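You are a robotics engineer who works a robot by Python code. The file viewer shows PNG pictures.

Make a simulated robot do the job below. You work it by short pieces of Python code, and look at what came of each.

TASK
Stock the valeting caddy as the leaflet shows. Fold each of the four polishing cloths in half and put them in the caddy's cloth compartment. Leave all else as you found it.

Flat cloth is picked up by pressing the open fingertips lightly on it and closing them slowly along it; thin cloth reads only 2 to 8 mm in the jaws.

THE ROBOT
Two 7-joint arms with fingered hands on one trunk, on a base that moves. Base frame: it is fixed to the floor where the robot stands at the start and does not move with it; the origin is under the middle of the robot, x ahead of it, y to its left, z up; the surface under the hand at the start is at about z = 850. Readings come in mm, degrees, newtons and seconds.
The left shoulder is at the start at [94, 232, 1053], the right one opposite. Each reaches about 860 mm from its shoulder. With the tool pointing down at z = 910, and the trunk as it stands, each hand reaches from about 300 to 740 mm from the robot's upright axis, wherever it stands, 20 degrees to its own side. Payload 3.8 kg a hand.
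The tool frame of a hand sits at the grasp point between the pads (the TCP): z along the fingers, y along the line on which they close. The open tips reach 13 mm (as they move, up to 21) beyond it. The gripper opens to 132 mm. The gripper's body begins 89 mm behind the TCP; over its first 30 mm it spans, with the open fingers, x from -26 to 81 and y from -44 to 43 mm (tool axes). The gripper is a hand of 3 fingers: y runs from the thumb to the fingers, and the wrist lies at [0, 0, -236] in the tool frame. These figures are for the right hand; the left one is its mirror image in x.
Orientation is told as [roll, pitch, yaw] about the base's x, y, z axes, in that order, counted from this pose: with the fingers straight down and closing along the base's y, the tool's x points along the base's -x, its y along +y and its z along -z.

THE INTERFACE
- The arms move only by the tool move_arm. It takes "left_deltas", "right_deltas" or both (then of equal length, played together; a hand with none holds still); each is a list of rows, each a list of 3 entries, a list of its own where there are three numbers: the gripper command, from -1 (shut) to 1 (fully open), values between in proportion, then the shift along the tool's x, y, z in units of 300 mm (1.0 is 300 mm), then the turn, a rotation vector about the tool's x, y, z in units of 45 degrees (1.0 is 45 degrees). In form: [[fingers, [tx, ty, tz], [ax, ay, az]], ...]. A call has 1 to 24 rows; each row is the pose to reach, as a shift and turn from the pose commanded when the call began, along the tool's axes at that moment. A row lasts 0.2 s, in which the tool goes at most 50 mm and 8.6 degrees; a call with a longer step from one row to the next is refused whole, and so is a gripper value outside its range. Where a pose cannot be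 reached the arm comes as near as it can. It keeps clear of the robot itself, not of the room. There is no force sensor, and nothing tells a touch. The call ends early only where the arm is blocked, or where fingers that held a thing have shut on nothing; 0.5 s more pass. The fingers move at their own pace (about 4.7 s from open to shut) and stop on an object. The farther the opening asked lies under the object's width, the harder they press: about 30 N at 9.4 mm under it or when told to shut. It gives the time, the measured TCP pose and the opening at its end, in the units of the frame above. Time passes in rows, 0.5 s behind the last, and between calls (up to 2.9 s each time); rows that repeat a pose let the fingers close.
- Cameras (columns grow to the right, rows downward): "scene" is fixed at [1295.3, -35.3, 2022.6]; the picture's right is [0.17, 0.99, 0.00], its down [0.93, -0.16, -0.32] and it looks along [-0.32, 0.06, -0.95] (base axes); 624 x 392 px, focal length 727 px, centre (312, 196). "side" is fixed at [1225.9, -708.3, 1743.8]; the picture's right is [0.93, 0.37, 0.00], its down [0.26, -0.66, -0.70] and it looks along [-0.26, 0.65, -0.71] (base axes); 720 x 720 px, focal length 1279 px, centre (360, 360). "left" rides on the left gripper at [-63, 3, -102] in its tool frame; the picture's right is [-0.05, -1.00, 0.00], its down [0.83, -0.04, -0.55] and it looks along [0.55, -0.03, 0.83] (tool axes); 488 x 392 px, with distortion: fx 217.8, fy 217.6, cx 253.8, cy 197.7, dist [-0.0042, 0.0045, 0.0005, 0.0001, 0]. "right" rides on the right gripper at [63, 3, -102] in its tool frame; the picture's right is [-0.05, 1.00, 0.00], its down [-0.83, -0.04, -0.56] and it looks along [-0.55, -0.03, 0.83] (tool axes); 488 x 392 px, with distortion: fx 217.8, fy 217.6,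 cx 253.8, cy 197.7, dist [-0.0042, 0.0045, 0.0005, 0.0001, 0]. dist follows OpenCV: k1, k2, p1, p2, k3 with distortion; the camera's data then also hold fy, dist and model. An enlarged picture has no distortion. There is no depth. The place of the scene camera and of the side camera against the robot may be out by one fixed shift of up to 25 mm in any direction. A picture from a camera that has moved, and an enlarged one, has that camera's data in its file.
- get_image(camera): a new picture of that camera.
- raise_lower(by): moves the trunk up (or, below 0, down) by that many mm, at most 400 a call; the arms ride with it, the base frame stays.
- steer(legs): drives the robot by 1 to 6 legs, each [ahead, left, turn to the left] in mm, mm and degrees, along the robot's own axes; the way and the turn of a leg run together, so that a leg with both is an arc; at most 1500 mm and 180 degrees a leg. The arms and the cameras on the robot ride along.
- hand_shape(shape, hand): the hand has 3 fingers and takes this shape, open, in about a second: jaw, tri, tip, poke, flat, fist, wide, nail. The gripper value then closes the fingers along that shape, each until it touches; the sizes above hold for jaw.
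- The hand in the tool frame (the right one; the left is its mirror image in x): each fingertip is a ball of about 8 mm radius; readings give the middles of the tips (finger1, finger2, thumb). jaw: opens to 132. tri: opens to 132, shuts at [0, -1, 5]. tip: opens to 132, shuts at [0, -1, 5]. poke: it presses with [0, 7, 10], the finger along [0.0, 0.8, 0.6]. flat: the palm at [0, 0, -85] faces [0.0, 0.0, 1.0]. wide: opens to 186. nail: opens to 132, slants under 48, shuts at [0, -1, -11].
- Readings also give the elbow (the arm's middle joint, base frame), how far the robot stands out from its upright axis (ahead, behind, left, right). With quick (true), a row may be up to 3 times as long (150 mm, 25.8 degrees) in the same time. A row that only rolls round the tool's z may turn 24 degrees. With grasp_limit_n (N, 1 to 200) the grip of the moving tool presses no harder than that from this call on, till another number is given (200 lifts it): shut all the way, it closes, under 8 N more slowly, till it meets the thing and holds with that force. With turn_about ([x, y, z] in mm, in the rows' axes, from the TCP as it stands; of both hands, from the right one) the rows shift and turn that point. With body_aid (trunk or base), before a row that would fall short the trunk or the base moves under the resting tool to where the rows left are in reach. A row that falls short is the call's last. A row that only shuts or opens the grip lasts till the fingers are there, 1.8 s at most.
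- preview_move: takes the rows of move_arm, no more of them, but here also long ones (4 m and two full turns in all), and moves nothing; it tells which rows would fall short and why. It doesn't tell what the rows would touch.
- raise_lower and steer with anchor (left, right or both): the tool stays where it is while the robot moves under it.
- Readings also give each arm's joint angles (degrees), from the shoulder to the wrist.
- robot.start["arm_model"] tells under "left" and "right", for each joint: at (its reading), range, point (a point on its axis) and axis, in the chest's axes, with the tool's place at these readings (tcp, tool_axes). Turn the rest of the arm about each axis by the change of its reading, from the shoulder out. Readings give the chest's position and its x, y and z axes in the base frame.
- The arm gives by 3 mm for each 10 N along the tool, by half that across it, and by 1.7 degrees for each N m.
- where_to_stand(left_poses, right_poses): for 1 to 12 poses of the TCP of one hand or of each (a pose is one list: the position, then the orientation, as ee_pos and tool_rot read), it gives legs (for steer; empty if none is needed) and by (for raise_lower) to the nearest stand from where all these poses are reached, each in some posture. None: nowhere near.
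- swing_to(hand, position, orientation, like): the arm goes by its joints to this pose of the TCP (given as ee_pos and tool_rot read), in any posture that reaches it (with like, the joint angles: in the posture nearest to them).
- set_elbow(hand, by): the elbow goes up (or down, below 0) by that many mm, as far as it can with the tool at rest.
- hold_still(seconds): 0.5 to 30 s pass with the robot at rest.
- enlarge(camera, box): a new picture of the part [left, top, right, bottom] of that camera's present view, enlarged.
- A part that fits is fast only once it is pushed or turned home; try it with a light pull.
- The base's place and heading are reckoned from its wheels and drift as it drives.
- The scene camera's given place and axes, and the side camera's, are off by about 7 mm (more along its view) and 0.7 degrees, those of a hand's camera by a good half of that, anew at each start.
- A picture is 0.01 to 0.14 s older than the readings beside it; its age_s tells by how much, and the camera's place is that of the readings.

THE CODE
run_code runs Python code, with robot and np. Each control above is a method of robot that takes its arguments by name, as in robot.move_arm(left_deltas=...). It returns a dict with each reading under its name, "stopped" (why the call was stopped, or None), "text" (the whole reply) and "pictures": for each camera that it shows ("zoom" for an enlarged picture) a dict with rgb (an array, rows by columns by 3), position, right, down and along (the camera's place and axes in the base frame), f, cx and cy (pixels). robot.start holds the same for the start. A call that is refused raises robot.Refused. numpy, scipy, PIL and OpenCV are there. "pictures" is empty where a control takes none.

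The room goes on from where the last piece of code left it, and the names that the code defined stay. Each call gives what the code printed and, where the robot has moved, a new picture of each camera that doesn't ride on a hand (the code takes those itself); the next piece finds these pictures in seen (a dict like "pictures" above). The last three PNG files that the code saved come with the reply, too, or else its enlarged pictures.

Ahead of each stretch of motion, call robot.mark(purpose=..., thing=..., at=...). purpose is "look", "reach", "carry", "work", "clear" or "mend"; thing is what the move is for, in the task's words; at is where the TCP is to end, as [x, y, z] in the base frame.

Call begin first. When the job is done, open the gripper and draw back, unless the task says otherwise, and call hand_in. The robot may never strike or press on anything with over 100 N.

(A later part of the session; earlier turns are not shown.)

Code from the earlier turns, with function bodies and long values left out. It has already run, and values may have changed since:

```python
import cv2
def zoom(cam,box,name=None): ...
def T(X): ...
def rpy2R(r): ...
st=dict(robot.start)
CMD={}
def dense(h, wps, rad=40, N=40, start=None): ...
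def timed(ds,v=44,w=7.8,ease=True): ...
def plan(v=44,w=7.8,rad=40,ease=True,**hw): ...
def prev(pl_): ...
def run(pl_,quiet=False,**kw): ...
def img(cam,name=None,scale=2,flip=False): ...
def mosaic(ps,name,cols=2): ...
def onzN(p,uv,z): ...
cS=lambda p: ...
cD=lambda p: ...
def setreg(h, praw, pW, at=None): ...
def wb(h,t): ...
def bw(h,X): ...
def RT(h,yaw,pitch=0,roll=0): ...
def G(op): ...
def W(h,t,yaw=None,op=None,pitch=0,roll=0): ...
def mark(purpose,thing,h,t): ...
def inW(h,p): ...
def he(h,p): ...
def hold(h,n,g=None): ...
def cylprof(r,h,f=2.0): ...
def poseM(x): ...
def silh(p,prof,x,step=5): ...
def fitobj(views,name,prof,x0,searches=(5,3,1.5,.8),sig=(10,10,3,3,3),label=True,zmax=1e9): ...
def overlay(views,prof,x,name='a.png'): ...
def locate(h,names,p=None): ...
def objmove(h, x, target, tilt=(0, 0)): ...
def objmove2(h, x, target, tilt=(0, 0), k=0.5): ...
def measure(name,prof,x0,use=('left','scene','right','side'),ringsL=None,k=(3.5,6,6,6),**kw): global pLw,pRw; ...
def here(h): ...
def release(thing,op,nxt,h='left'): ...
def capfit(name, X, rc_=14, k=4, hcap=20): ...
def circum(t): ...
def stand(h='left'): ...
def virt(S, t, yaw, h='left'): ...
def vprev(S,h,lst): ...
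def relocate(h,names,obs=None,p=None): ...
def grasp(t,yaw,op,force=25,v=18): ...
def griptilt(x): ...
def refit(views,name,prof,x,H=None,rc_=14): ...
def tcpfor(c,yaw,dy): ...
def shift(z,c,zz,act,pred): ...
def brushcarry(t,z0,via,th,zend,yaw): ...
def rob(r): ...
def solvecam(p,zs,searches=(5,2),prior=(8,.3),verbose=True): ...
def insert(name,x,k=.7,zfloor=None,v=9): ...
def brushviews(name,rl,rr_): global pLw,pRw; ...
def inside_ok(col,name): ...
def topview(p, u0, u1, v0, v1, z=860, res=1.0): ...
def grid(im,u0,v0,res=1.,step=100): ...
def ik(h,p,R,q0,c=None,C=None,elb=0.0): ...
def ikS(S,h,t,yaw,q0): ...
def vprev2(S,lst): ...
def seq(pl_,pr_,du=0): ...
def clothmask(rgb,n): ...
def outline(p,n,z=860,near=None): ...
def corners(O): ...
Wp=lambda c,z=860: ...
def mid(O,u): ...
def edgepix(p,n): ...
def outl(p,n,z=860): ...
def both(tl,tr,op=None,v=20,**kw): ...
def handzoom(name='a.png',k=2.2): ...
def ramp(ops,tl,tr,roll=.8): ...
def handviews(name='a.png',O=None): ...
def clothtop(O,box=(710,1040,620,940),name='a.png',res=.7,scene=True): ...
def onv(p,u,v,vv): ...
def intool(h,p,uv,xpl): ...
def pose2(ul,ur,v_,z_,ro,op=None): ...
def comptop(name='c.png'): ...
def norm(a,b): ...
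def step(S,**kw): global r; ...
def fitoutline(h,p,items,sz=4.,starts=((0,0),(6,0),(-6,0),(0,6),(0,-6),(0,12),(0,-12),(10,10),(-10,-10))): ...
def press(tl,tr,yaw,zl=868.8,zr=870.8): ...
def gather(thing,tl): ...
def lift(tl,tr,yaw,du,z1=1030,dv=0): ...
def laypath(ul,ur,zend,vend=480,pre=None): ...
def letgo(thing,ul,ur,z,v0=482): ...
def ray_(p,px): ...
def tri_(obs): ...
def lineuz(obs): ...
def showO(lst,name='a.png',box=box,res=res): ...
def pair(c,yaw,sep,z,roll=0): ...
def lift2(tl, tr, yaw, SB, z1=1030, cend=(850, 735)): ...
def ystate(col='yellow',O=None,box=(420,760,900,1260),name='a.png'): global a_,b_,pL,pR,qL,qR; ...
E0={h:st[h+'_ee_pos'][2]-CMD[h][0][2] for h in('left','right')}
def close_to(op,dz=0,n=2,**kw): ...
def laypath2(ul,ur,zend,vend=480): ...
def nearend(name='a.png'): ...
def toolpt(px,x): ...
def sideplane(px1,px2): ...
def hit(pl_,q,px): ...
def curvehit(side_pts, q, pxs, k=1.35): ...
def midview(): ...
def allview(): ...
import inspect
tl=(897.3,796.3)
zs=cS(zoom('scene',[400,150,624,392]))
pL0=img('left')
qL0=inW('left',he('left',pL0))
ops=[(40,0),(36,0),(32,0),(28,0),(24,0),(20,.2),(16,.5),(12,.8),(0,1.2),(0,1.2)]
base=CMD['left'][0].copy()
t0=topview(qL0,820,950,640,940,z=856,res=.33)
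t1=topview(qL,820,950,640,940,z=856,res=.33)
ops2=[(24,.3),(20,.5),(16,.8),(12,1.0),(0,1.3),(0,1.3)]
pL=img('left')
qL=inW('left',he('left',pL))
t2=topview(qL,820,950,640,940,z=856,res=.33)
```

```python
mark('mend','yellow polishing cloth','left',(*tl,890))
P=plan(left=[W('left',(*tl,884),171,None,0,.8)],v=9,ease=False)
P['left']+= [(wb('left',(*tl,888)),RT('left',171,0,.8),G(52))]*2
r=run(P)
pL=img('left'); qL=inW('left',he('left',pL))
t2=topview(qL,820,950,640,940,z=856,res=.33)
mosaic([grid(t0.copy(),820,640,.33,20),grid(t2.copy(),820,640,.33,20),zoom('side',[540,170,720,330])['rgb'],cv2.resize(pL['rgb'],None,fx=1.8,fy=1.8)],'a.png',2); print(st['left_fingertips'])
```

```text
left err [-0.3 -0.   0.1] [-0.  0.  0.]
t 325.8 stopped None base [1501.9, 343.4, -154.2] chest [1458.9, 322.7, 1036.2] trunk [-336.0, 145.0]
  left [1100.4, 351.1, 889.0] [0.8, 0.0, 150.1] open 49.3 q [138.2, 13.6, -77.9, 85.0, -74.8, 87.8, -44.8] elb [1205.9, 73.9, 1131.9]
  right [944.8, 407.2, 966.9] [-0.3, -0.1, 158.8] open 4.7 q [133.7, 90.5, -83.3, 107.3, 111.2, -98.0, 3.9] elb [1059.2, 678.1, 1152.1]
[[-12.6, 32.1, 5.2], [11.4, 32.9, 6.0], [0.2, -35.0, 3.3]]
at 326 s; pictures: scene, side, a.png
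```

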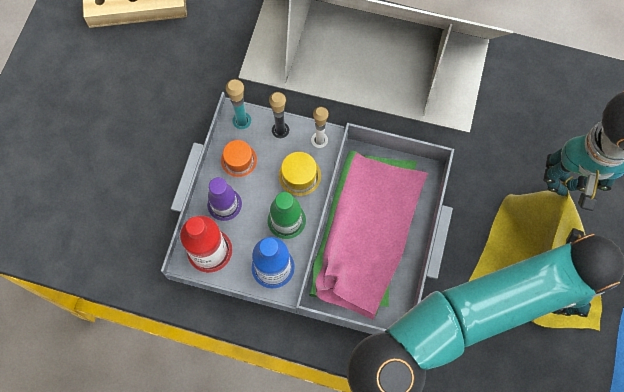

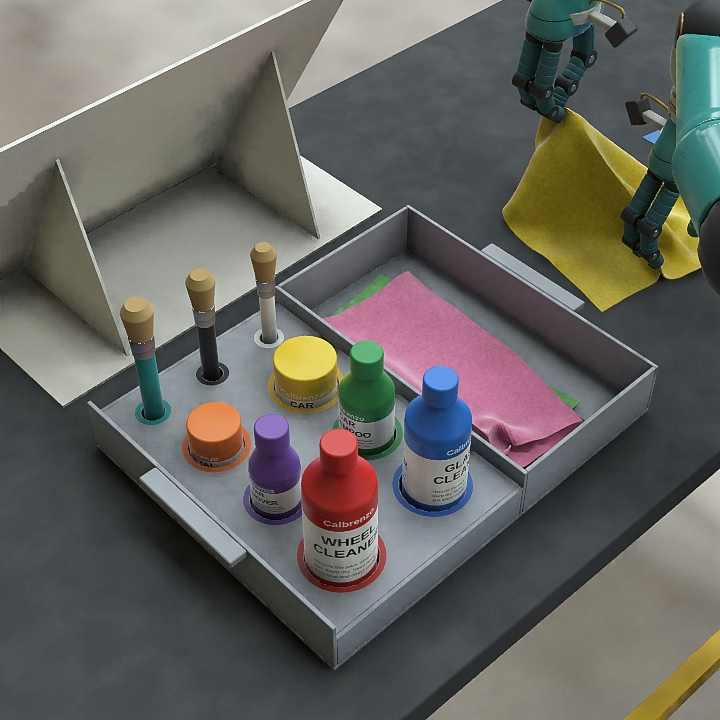

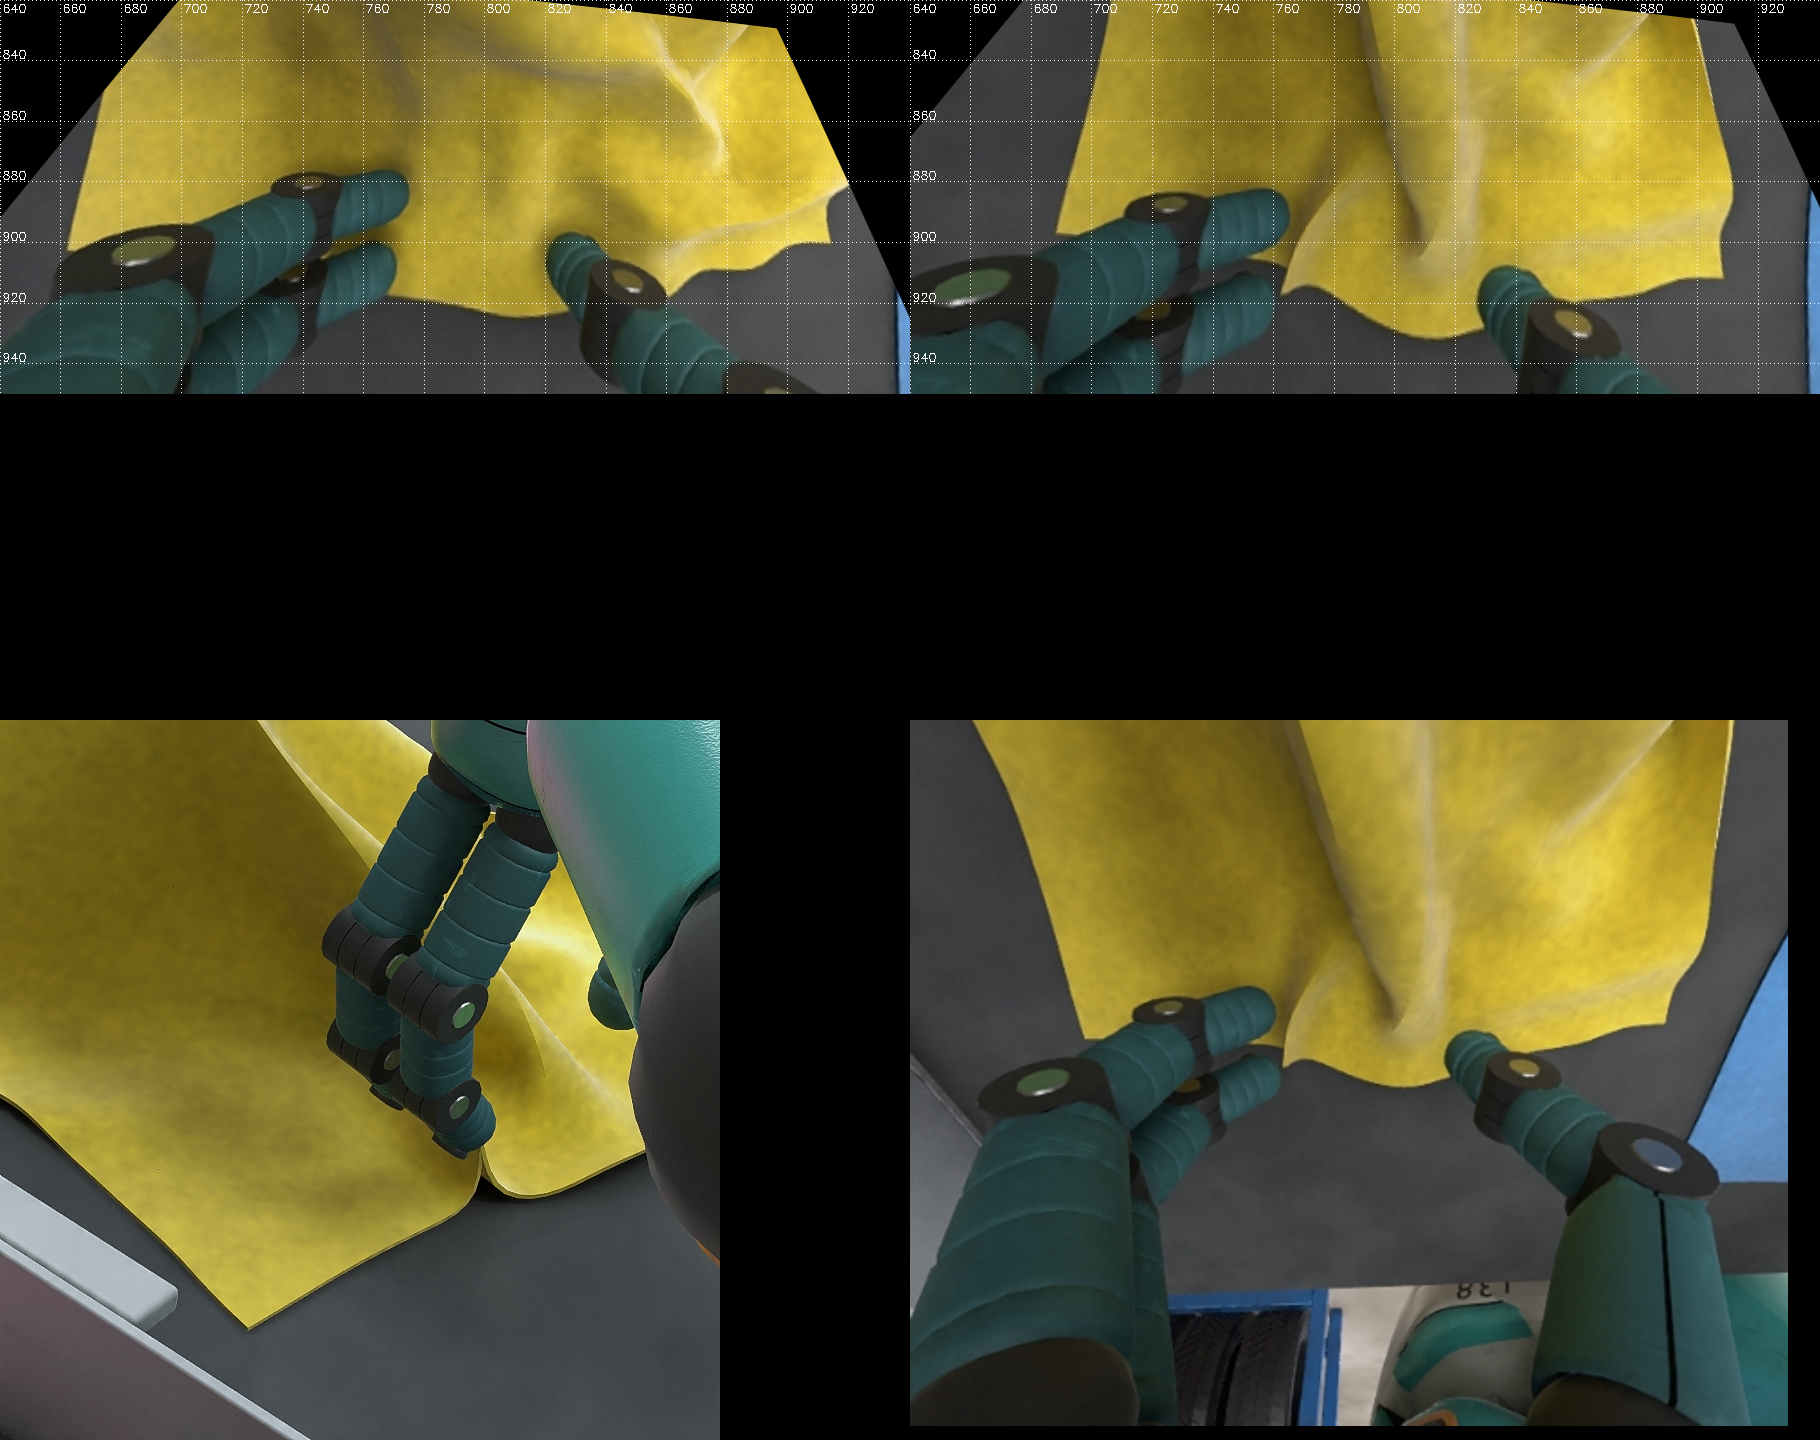

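```python
z1=zoom('side',[610,215,720,315]); z2=zoom('left',[150,120,330,240]); z3=zoom('scene',[490,230,624,345])
mosaic([z1,z2,z3],'a.png',2)
```

```text
at 326 s; pictures: a.png
```

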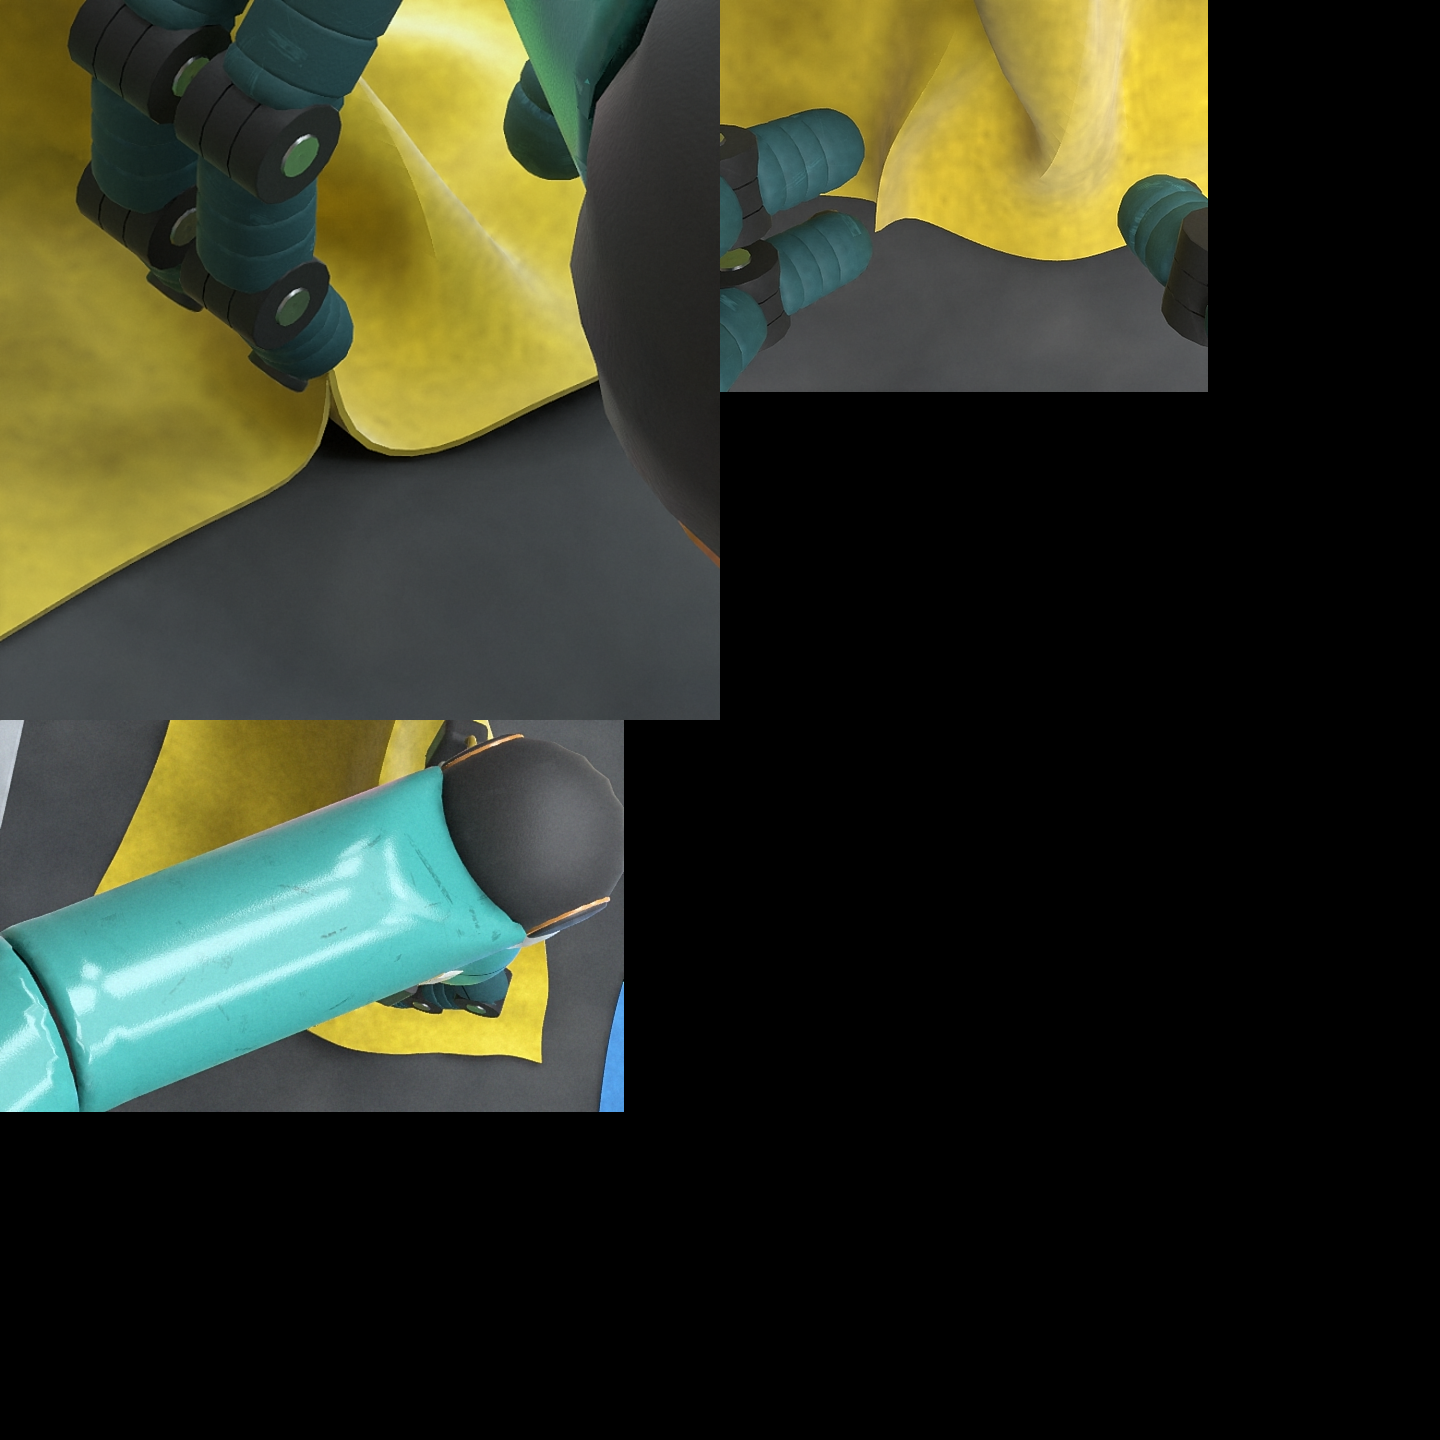

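```python
q2=inW('left',he('left',z2)); q1=cD(z1)
print(tri_([(q2,(157,232)),(q1,(328,362))]))
# fingertip positions
R_=rpy2R(st['left_tool_rot']); 
for t in st['left_fingertips']: print(bw('left',np.array(st['left_ee_pos'])+R_@np.array(t)))
print(tri_([(q2,(128,238)),(q1,(318,335))]))
for px in [(0,638),(150,548),(280,482),(322,430),(345,425),(400,455),(450,445),(595,380)]:
    print(px,T(onzN(q1,np.array([px],float),859)[0]).round(1))
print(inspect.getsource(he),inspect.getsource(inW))
```

```text
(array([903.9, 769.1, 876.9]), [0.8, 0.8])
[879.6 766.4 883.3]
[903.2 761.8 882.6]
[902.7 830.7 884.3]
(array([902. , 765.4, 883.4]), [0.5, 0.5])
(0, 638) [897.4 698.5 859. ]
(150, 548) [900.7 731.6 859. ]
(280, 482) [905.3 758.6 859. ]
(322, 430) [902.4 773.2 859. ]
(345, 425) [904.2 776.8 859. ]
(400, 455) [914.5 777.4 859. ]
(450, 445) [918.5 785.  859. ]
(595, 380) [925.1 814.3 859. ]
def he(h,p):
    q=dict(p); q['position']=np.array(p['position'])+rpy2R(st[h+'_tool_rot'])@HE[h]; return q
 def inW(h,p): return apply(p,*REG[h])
at 326 s; pictures: none, as the robot has not moved
```

```python
mark('mend','yellow polishing cloth','left',(880,738,895))
P=plan(left=[W('left',(893,780,903),171,40,0,.8),W('left',(880,738,895),175,18,0,.8)],right=[W('right',(708,797,945),180),W('right',(690,802,908),180)],v=14,rad=20)
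rr=prev(P)
def nearview(name='a.png'):
    global pL,qL,zs
    pL=img('left'); qL=inW('left',he('left',pL)); zs=cS(zoom('scene',[400,150,624,392]))
    mosaic([grid(topview(qL,800,960,640,940,z=856,res=.33),800,640,.33,20),cv2.resize(img('right')['rgb'],None,fx=1.3,fy=1.3),zoom('side',[470,90,720,340])['rgb'],grid(topview(zs,640,970,600,960,z=860,res=.5),640,600,.5,50)],name,2); print(st['left_fingertips'])
if 'every row' in rr['text']:
    r=run(P); nearview()
```

```text
7 rows; every row is in reach
left fingertips at the last pose, as now bent (base frame): [[1038.0, 278.0, 891.0], [1060.0, 268.0, 890.0], [1079.0, 334.0, 891.0]]
right fingertips at the last pose, as now bent (base frame): [[920.0, 420.0, 896.0], [897.0, 429.0, 897.0], [913.0, 435.0, 899.0]]
left err [ 0.1 -0.4 -0.2] [ 0.2 -0.1  0.1]
right err [ 0.4 -0.1  1.5] [ 0.4  0.1 -0.1]
t 327.7 stopped None base [1501.9, 343.4, -154.2] chest [1459.0, 322.7, 1036.4] trunk [-336.0, 145.0]
  left [1063.8, 302.5, 895.7] [0.6, 0.0, 154.2] open 18.3 q [136.3, 18.8, -78.4, 81.8, -75.2, 89.4, -49.2] elb [1209.1, 43.0, 1130.0]
  right [911.6, 431.6, 900.3] [-0.3, -0.2, 158.8] open 4.7 q [127.2, 92.6, -88.7, 105.8, 105.9, -89.1, -3.1] elb [1060.0, 690.0, 1135.0]
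[[-11.8, 14.9, 4.9], [11.4, 16.0, 3.8], [0.2, -15.1, 3.2]]
at 328 s; pictures: scene, side, a.png
```

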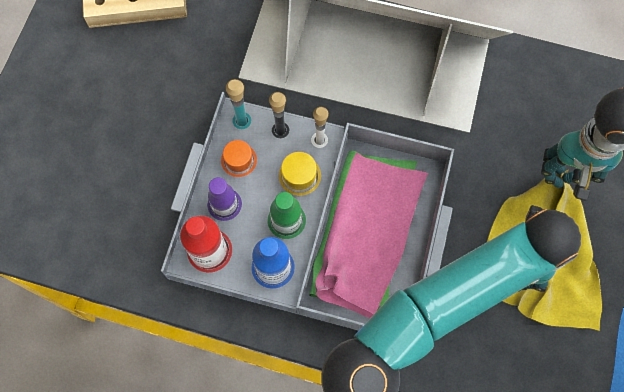

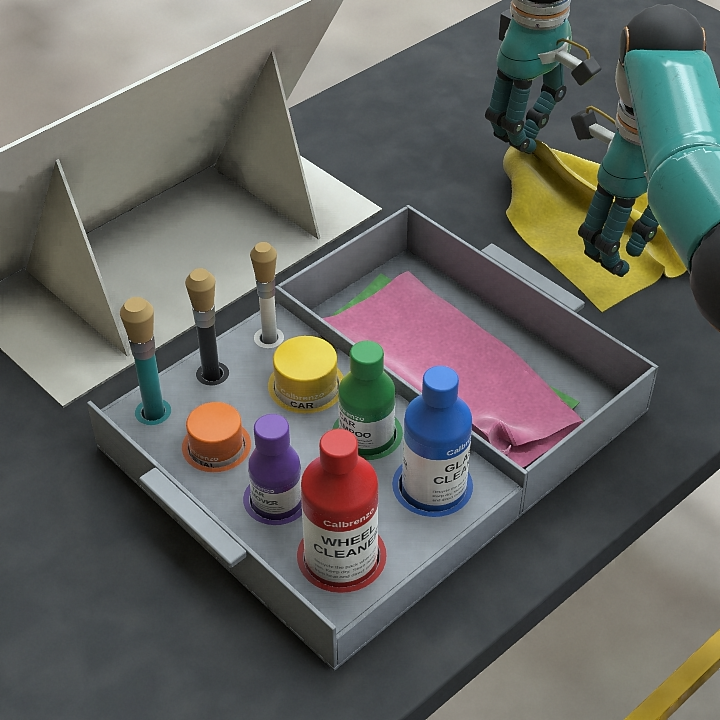

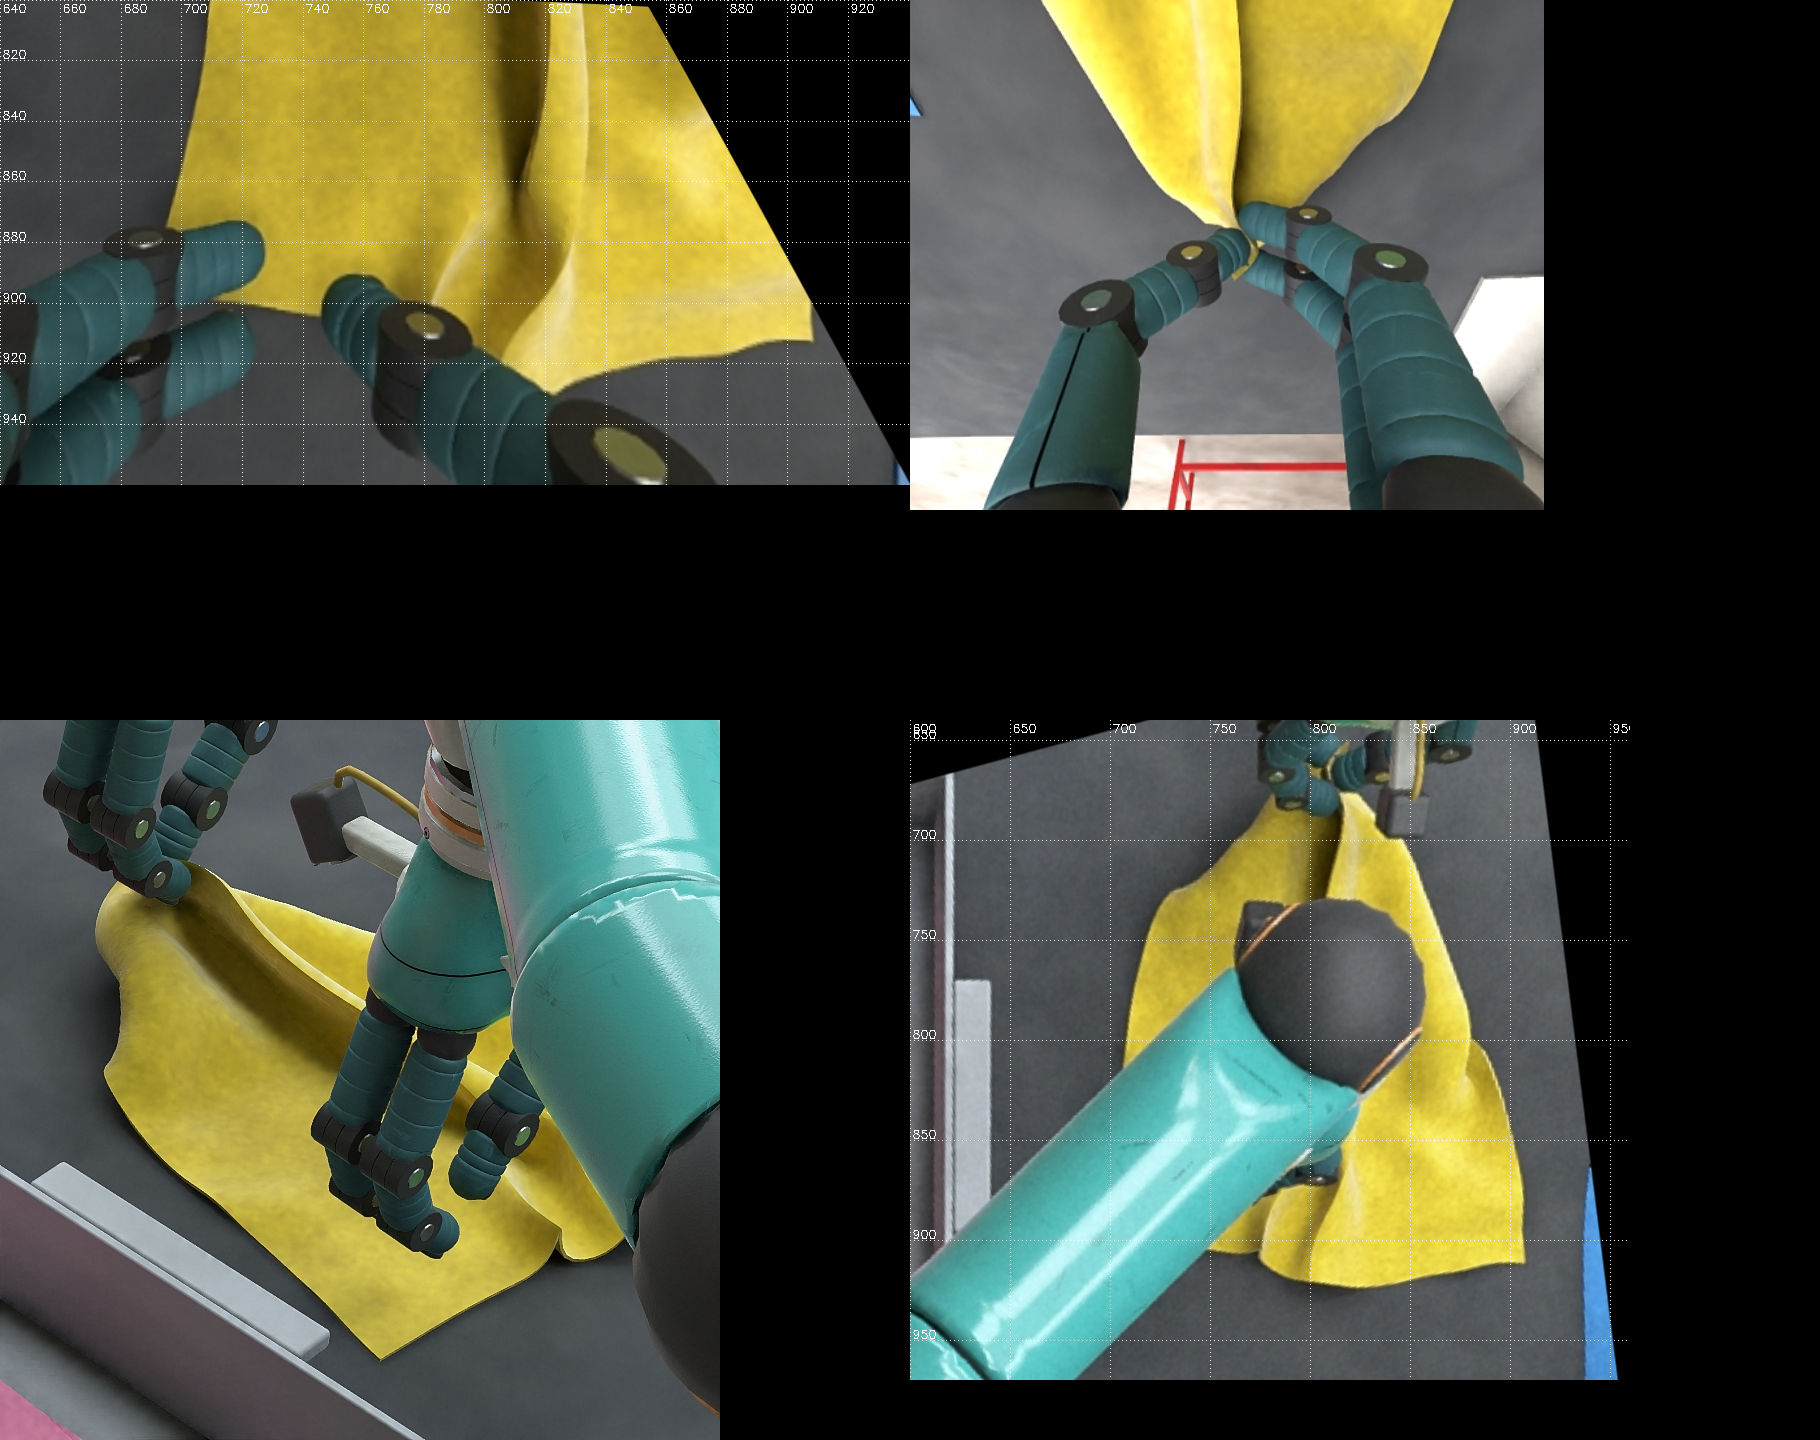

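```python
mark('mend','yellow polishing cloth','left',(881,712,867))
P1=plan(left=[W('left',(879,739,866.4),175,None,0,.8)],v=11,ease=True)
P2=timed([dense('left',[W('left',(880.5,712,866.4),175,None,0,.8)],0,start=P1['left'][-1])],v=7)
r=run({'left':P1['left']+P2[0]}); print('give',round(st['left_ee_pos'][2]-CMD['left'][0][2]-E0['left'],1)); nearview()
```

```text
left err [0.9 1.8 2.1] [ 0.4 -0.1  0. ]
t 330.0 stopped None base [1501.9, 343.4, -154.2] chest [1459.2, 323.0, 1036.4] trunk [-336.0, 145.0]
  left [1055.8, 280.2, 869.4] [0.4, -0.1, 154.1] open 18.3 q [133.0, 21.2, -80.0, 83.5, -77.6, 87.3, -51.0] elb [1209.0, 24.0, 1114.0]
  right [911.6, 431.7, 900.5] [-0.2, -0.2, 158.8] open 4.7 q [127.2, 92.6, -88.6, 105.7, 105.9, -89.1, -3.1] elb [1060.0, 690.0, 1135.0]
give 2.2
[[-12.2, 17.3, 4.7], [11.5, 16.5, 4.6], [-0.1, -17.9, 3.3]]
at 330 s; pictures: scene, side, a.png
```

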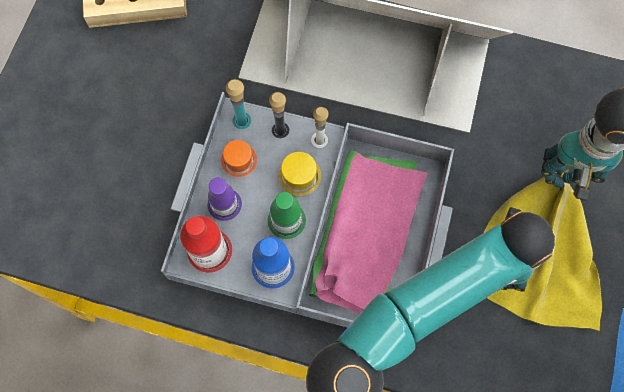

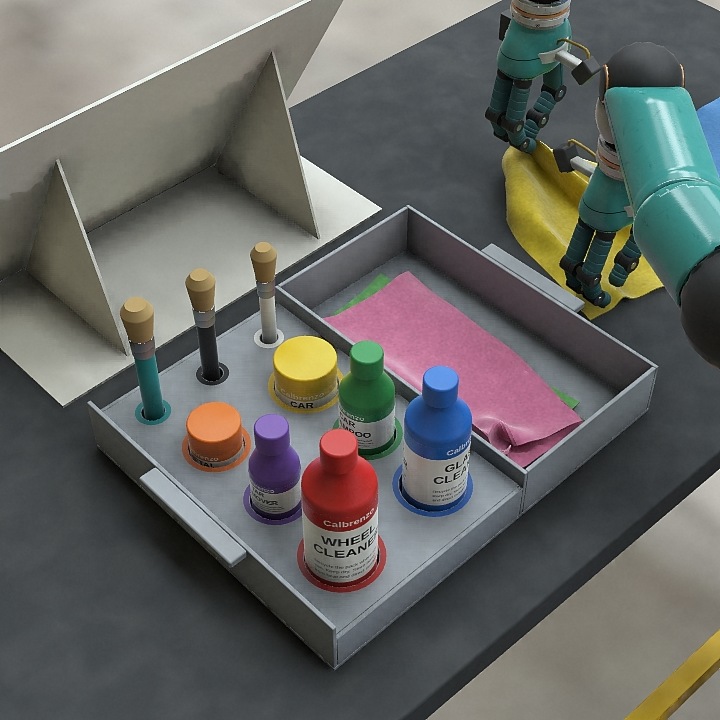

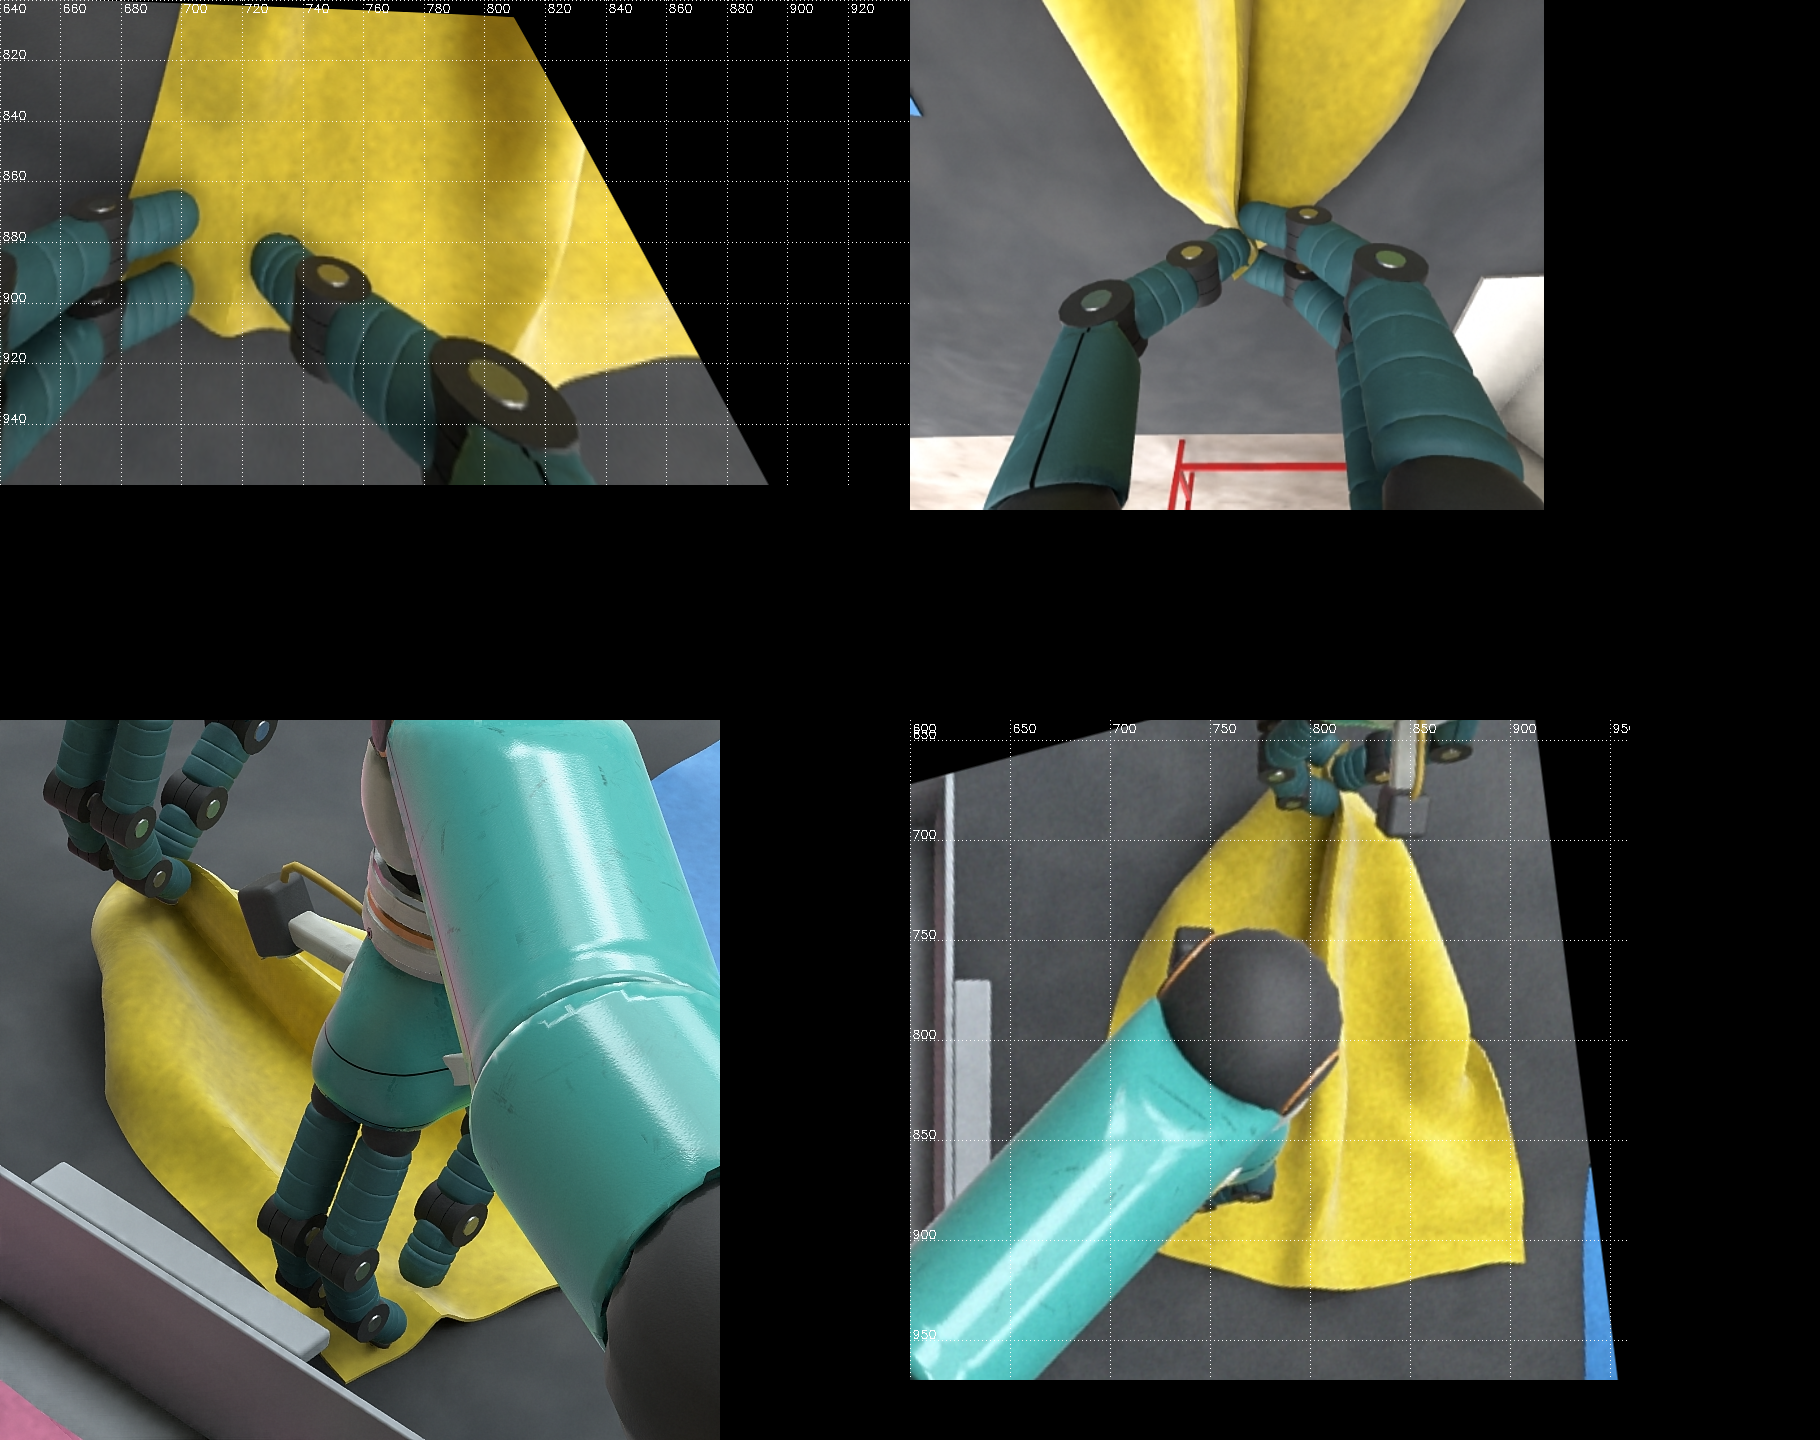

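```python
mark('reach','yellow polishing cloth','left',(898,798,867))
P1=plan(left=[W('left',(880.5,713,885),175,None,0,.8)],v=10,ease=False)
P2=timed([dense('left',[W('left',(886,740,905),177,34,0,.8),W('left',(897,797,900),178,52,0,.8)],20,start=P1['left'][-1])],v=18)
r=run({'left':P1['left']+P2[0]}); nearview()
```

```text
left err [0.2 0.7 0.3] [ 0.   0.1 -0.1]
t 332.6 stopped None base [1501.9, 343.4, -154.2] chest [1459.0, 322.6, 1036.1] trunk [-336.0, 145.0]
  left [1100.9, 352.6, 901.2] [0.8, -0.1, 157.0] open 52.1 q [140.0, 13.9, -77.9, 84.3, -73.0, 88.0, -38.4] elb [1209.0, 76.0, 1142.0]
  right [911.4, 431.4, 900.5] [-0.3, -0.2, 158.8] open 4.7 q [127.3, 92.6, -88.6, 105.7, 106.0, -89.1, -3.1] elb [1059.9, 690.1, 1134.0]
[[-11.6, 34.0, 5.3], [11.6, 33.9, 4.7], [0.0, -35.2, 3.8]]
at 333 s; pictures: scene, side, a.png
```

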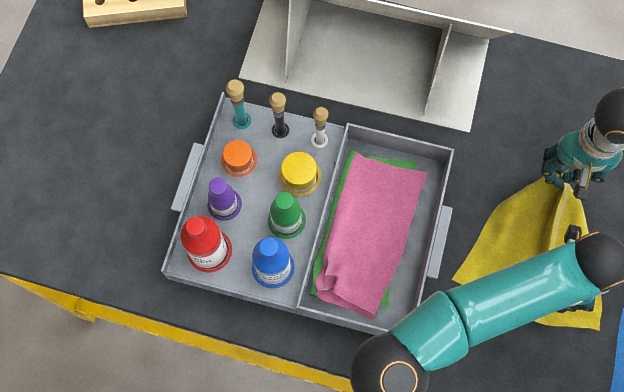

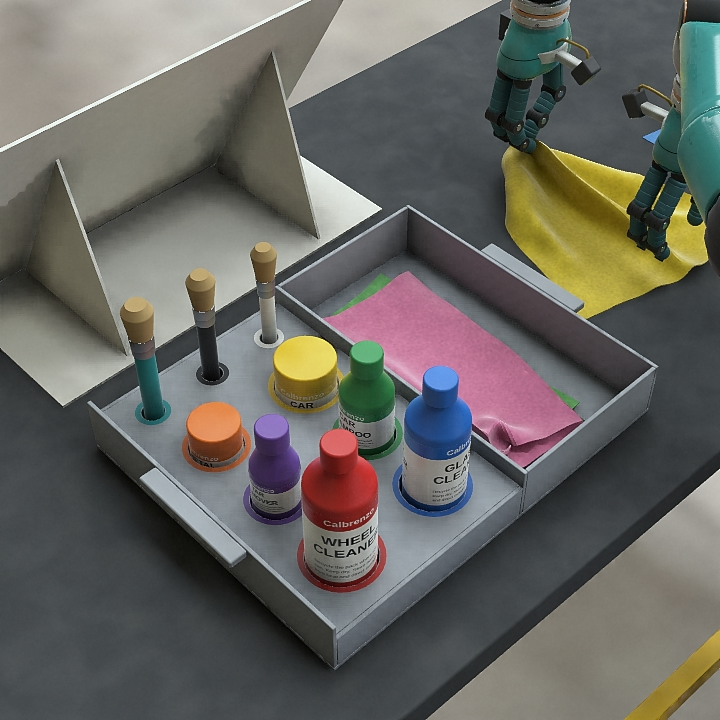

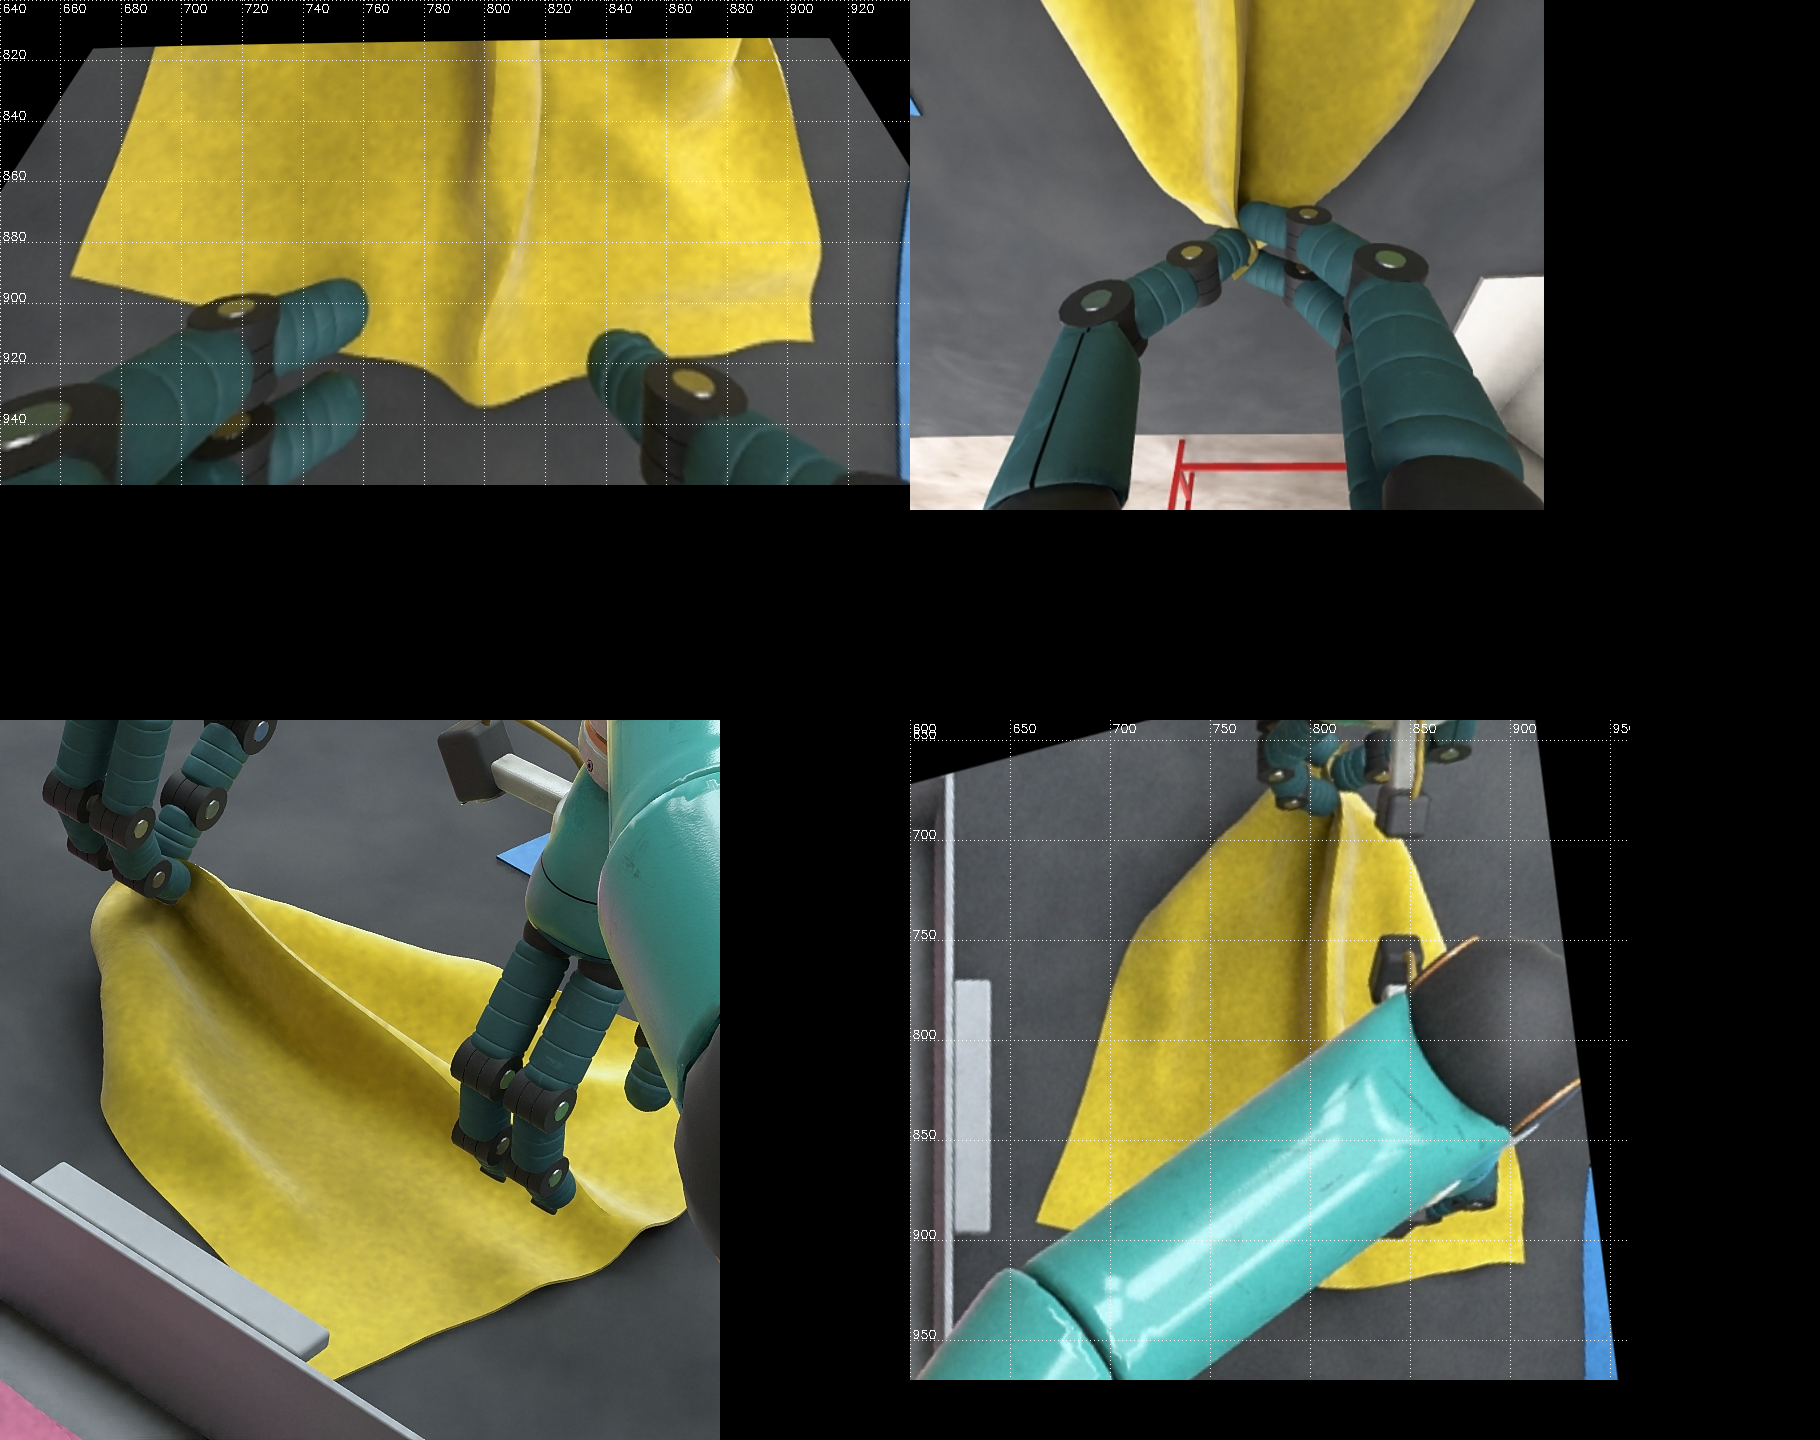

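```python
tl=(895,792)
mark('reach','yellow polishing cloth','left',(*tl,866))
P1=plan(left=[W('left',(*tl,881),173,46,0,.8)],v=11,ease=False)
P2=timed([dense('left',[W('left',(*tl,865.6),173,46,0,.8)],0,start=P1['left'][-1])],v=7)
r=run({'left':P1['left']+P2[0]}); print('give',round(st['left_ee_pos'][2]-CMD['left'][0][2]-E0['left'],1)); nearview()
qL0=qL
```

```text
left err [-0.2 -0.1  2.1] [-0.2  0.1  0.2]
t 334.2 stopped None base [1501.9, 343.4, -154.2] chest [1459.2, 322.6, 1036.1] trunk [-336.0, 145.0]
  left [1096.8, 347.8, 868.6] [1.0, 0.0, 152.3] open 46.2 q [136.8, 13.5, -79.9, 85.4, -76.2, 85.8, -42.8] elb [1203.9, 72.0, 1122.9]
  right [911.5, 431.4, 900.6] [-0.3, -0.2, 158.8] open 4.7 q [127.3, 92.6, -88.6, 105.7, 106.0, -89.1, -3.1] elb [1059.9, 690.1, 1134.0]
give 2.2
[[-12.8, 31.0, 5.4], [12.0, 31.2, 4.5], [-0.5, -31.7, 3.8]]
at 334 s; pictures: scene, side, a.png
```

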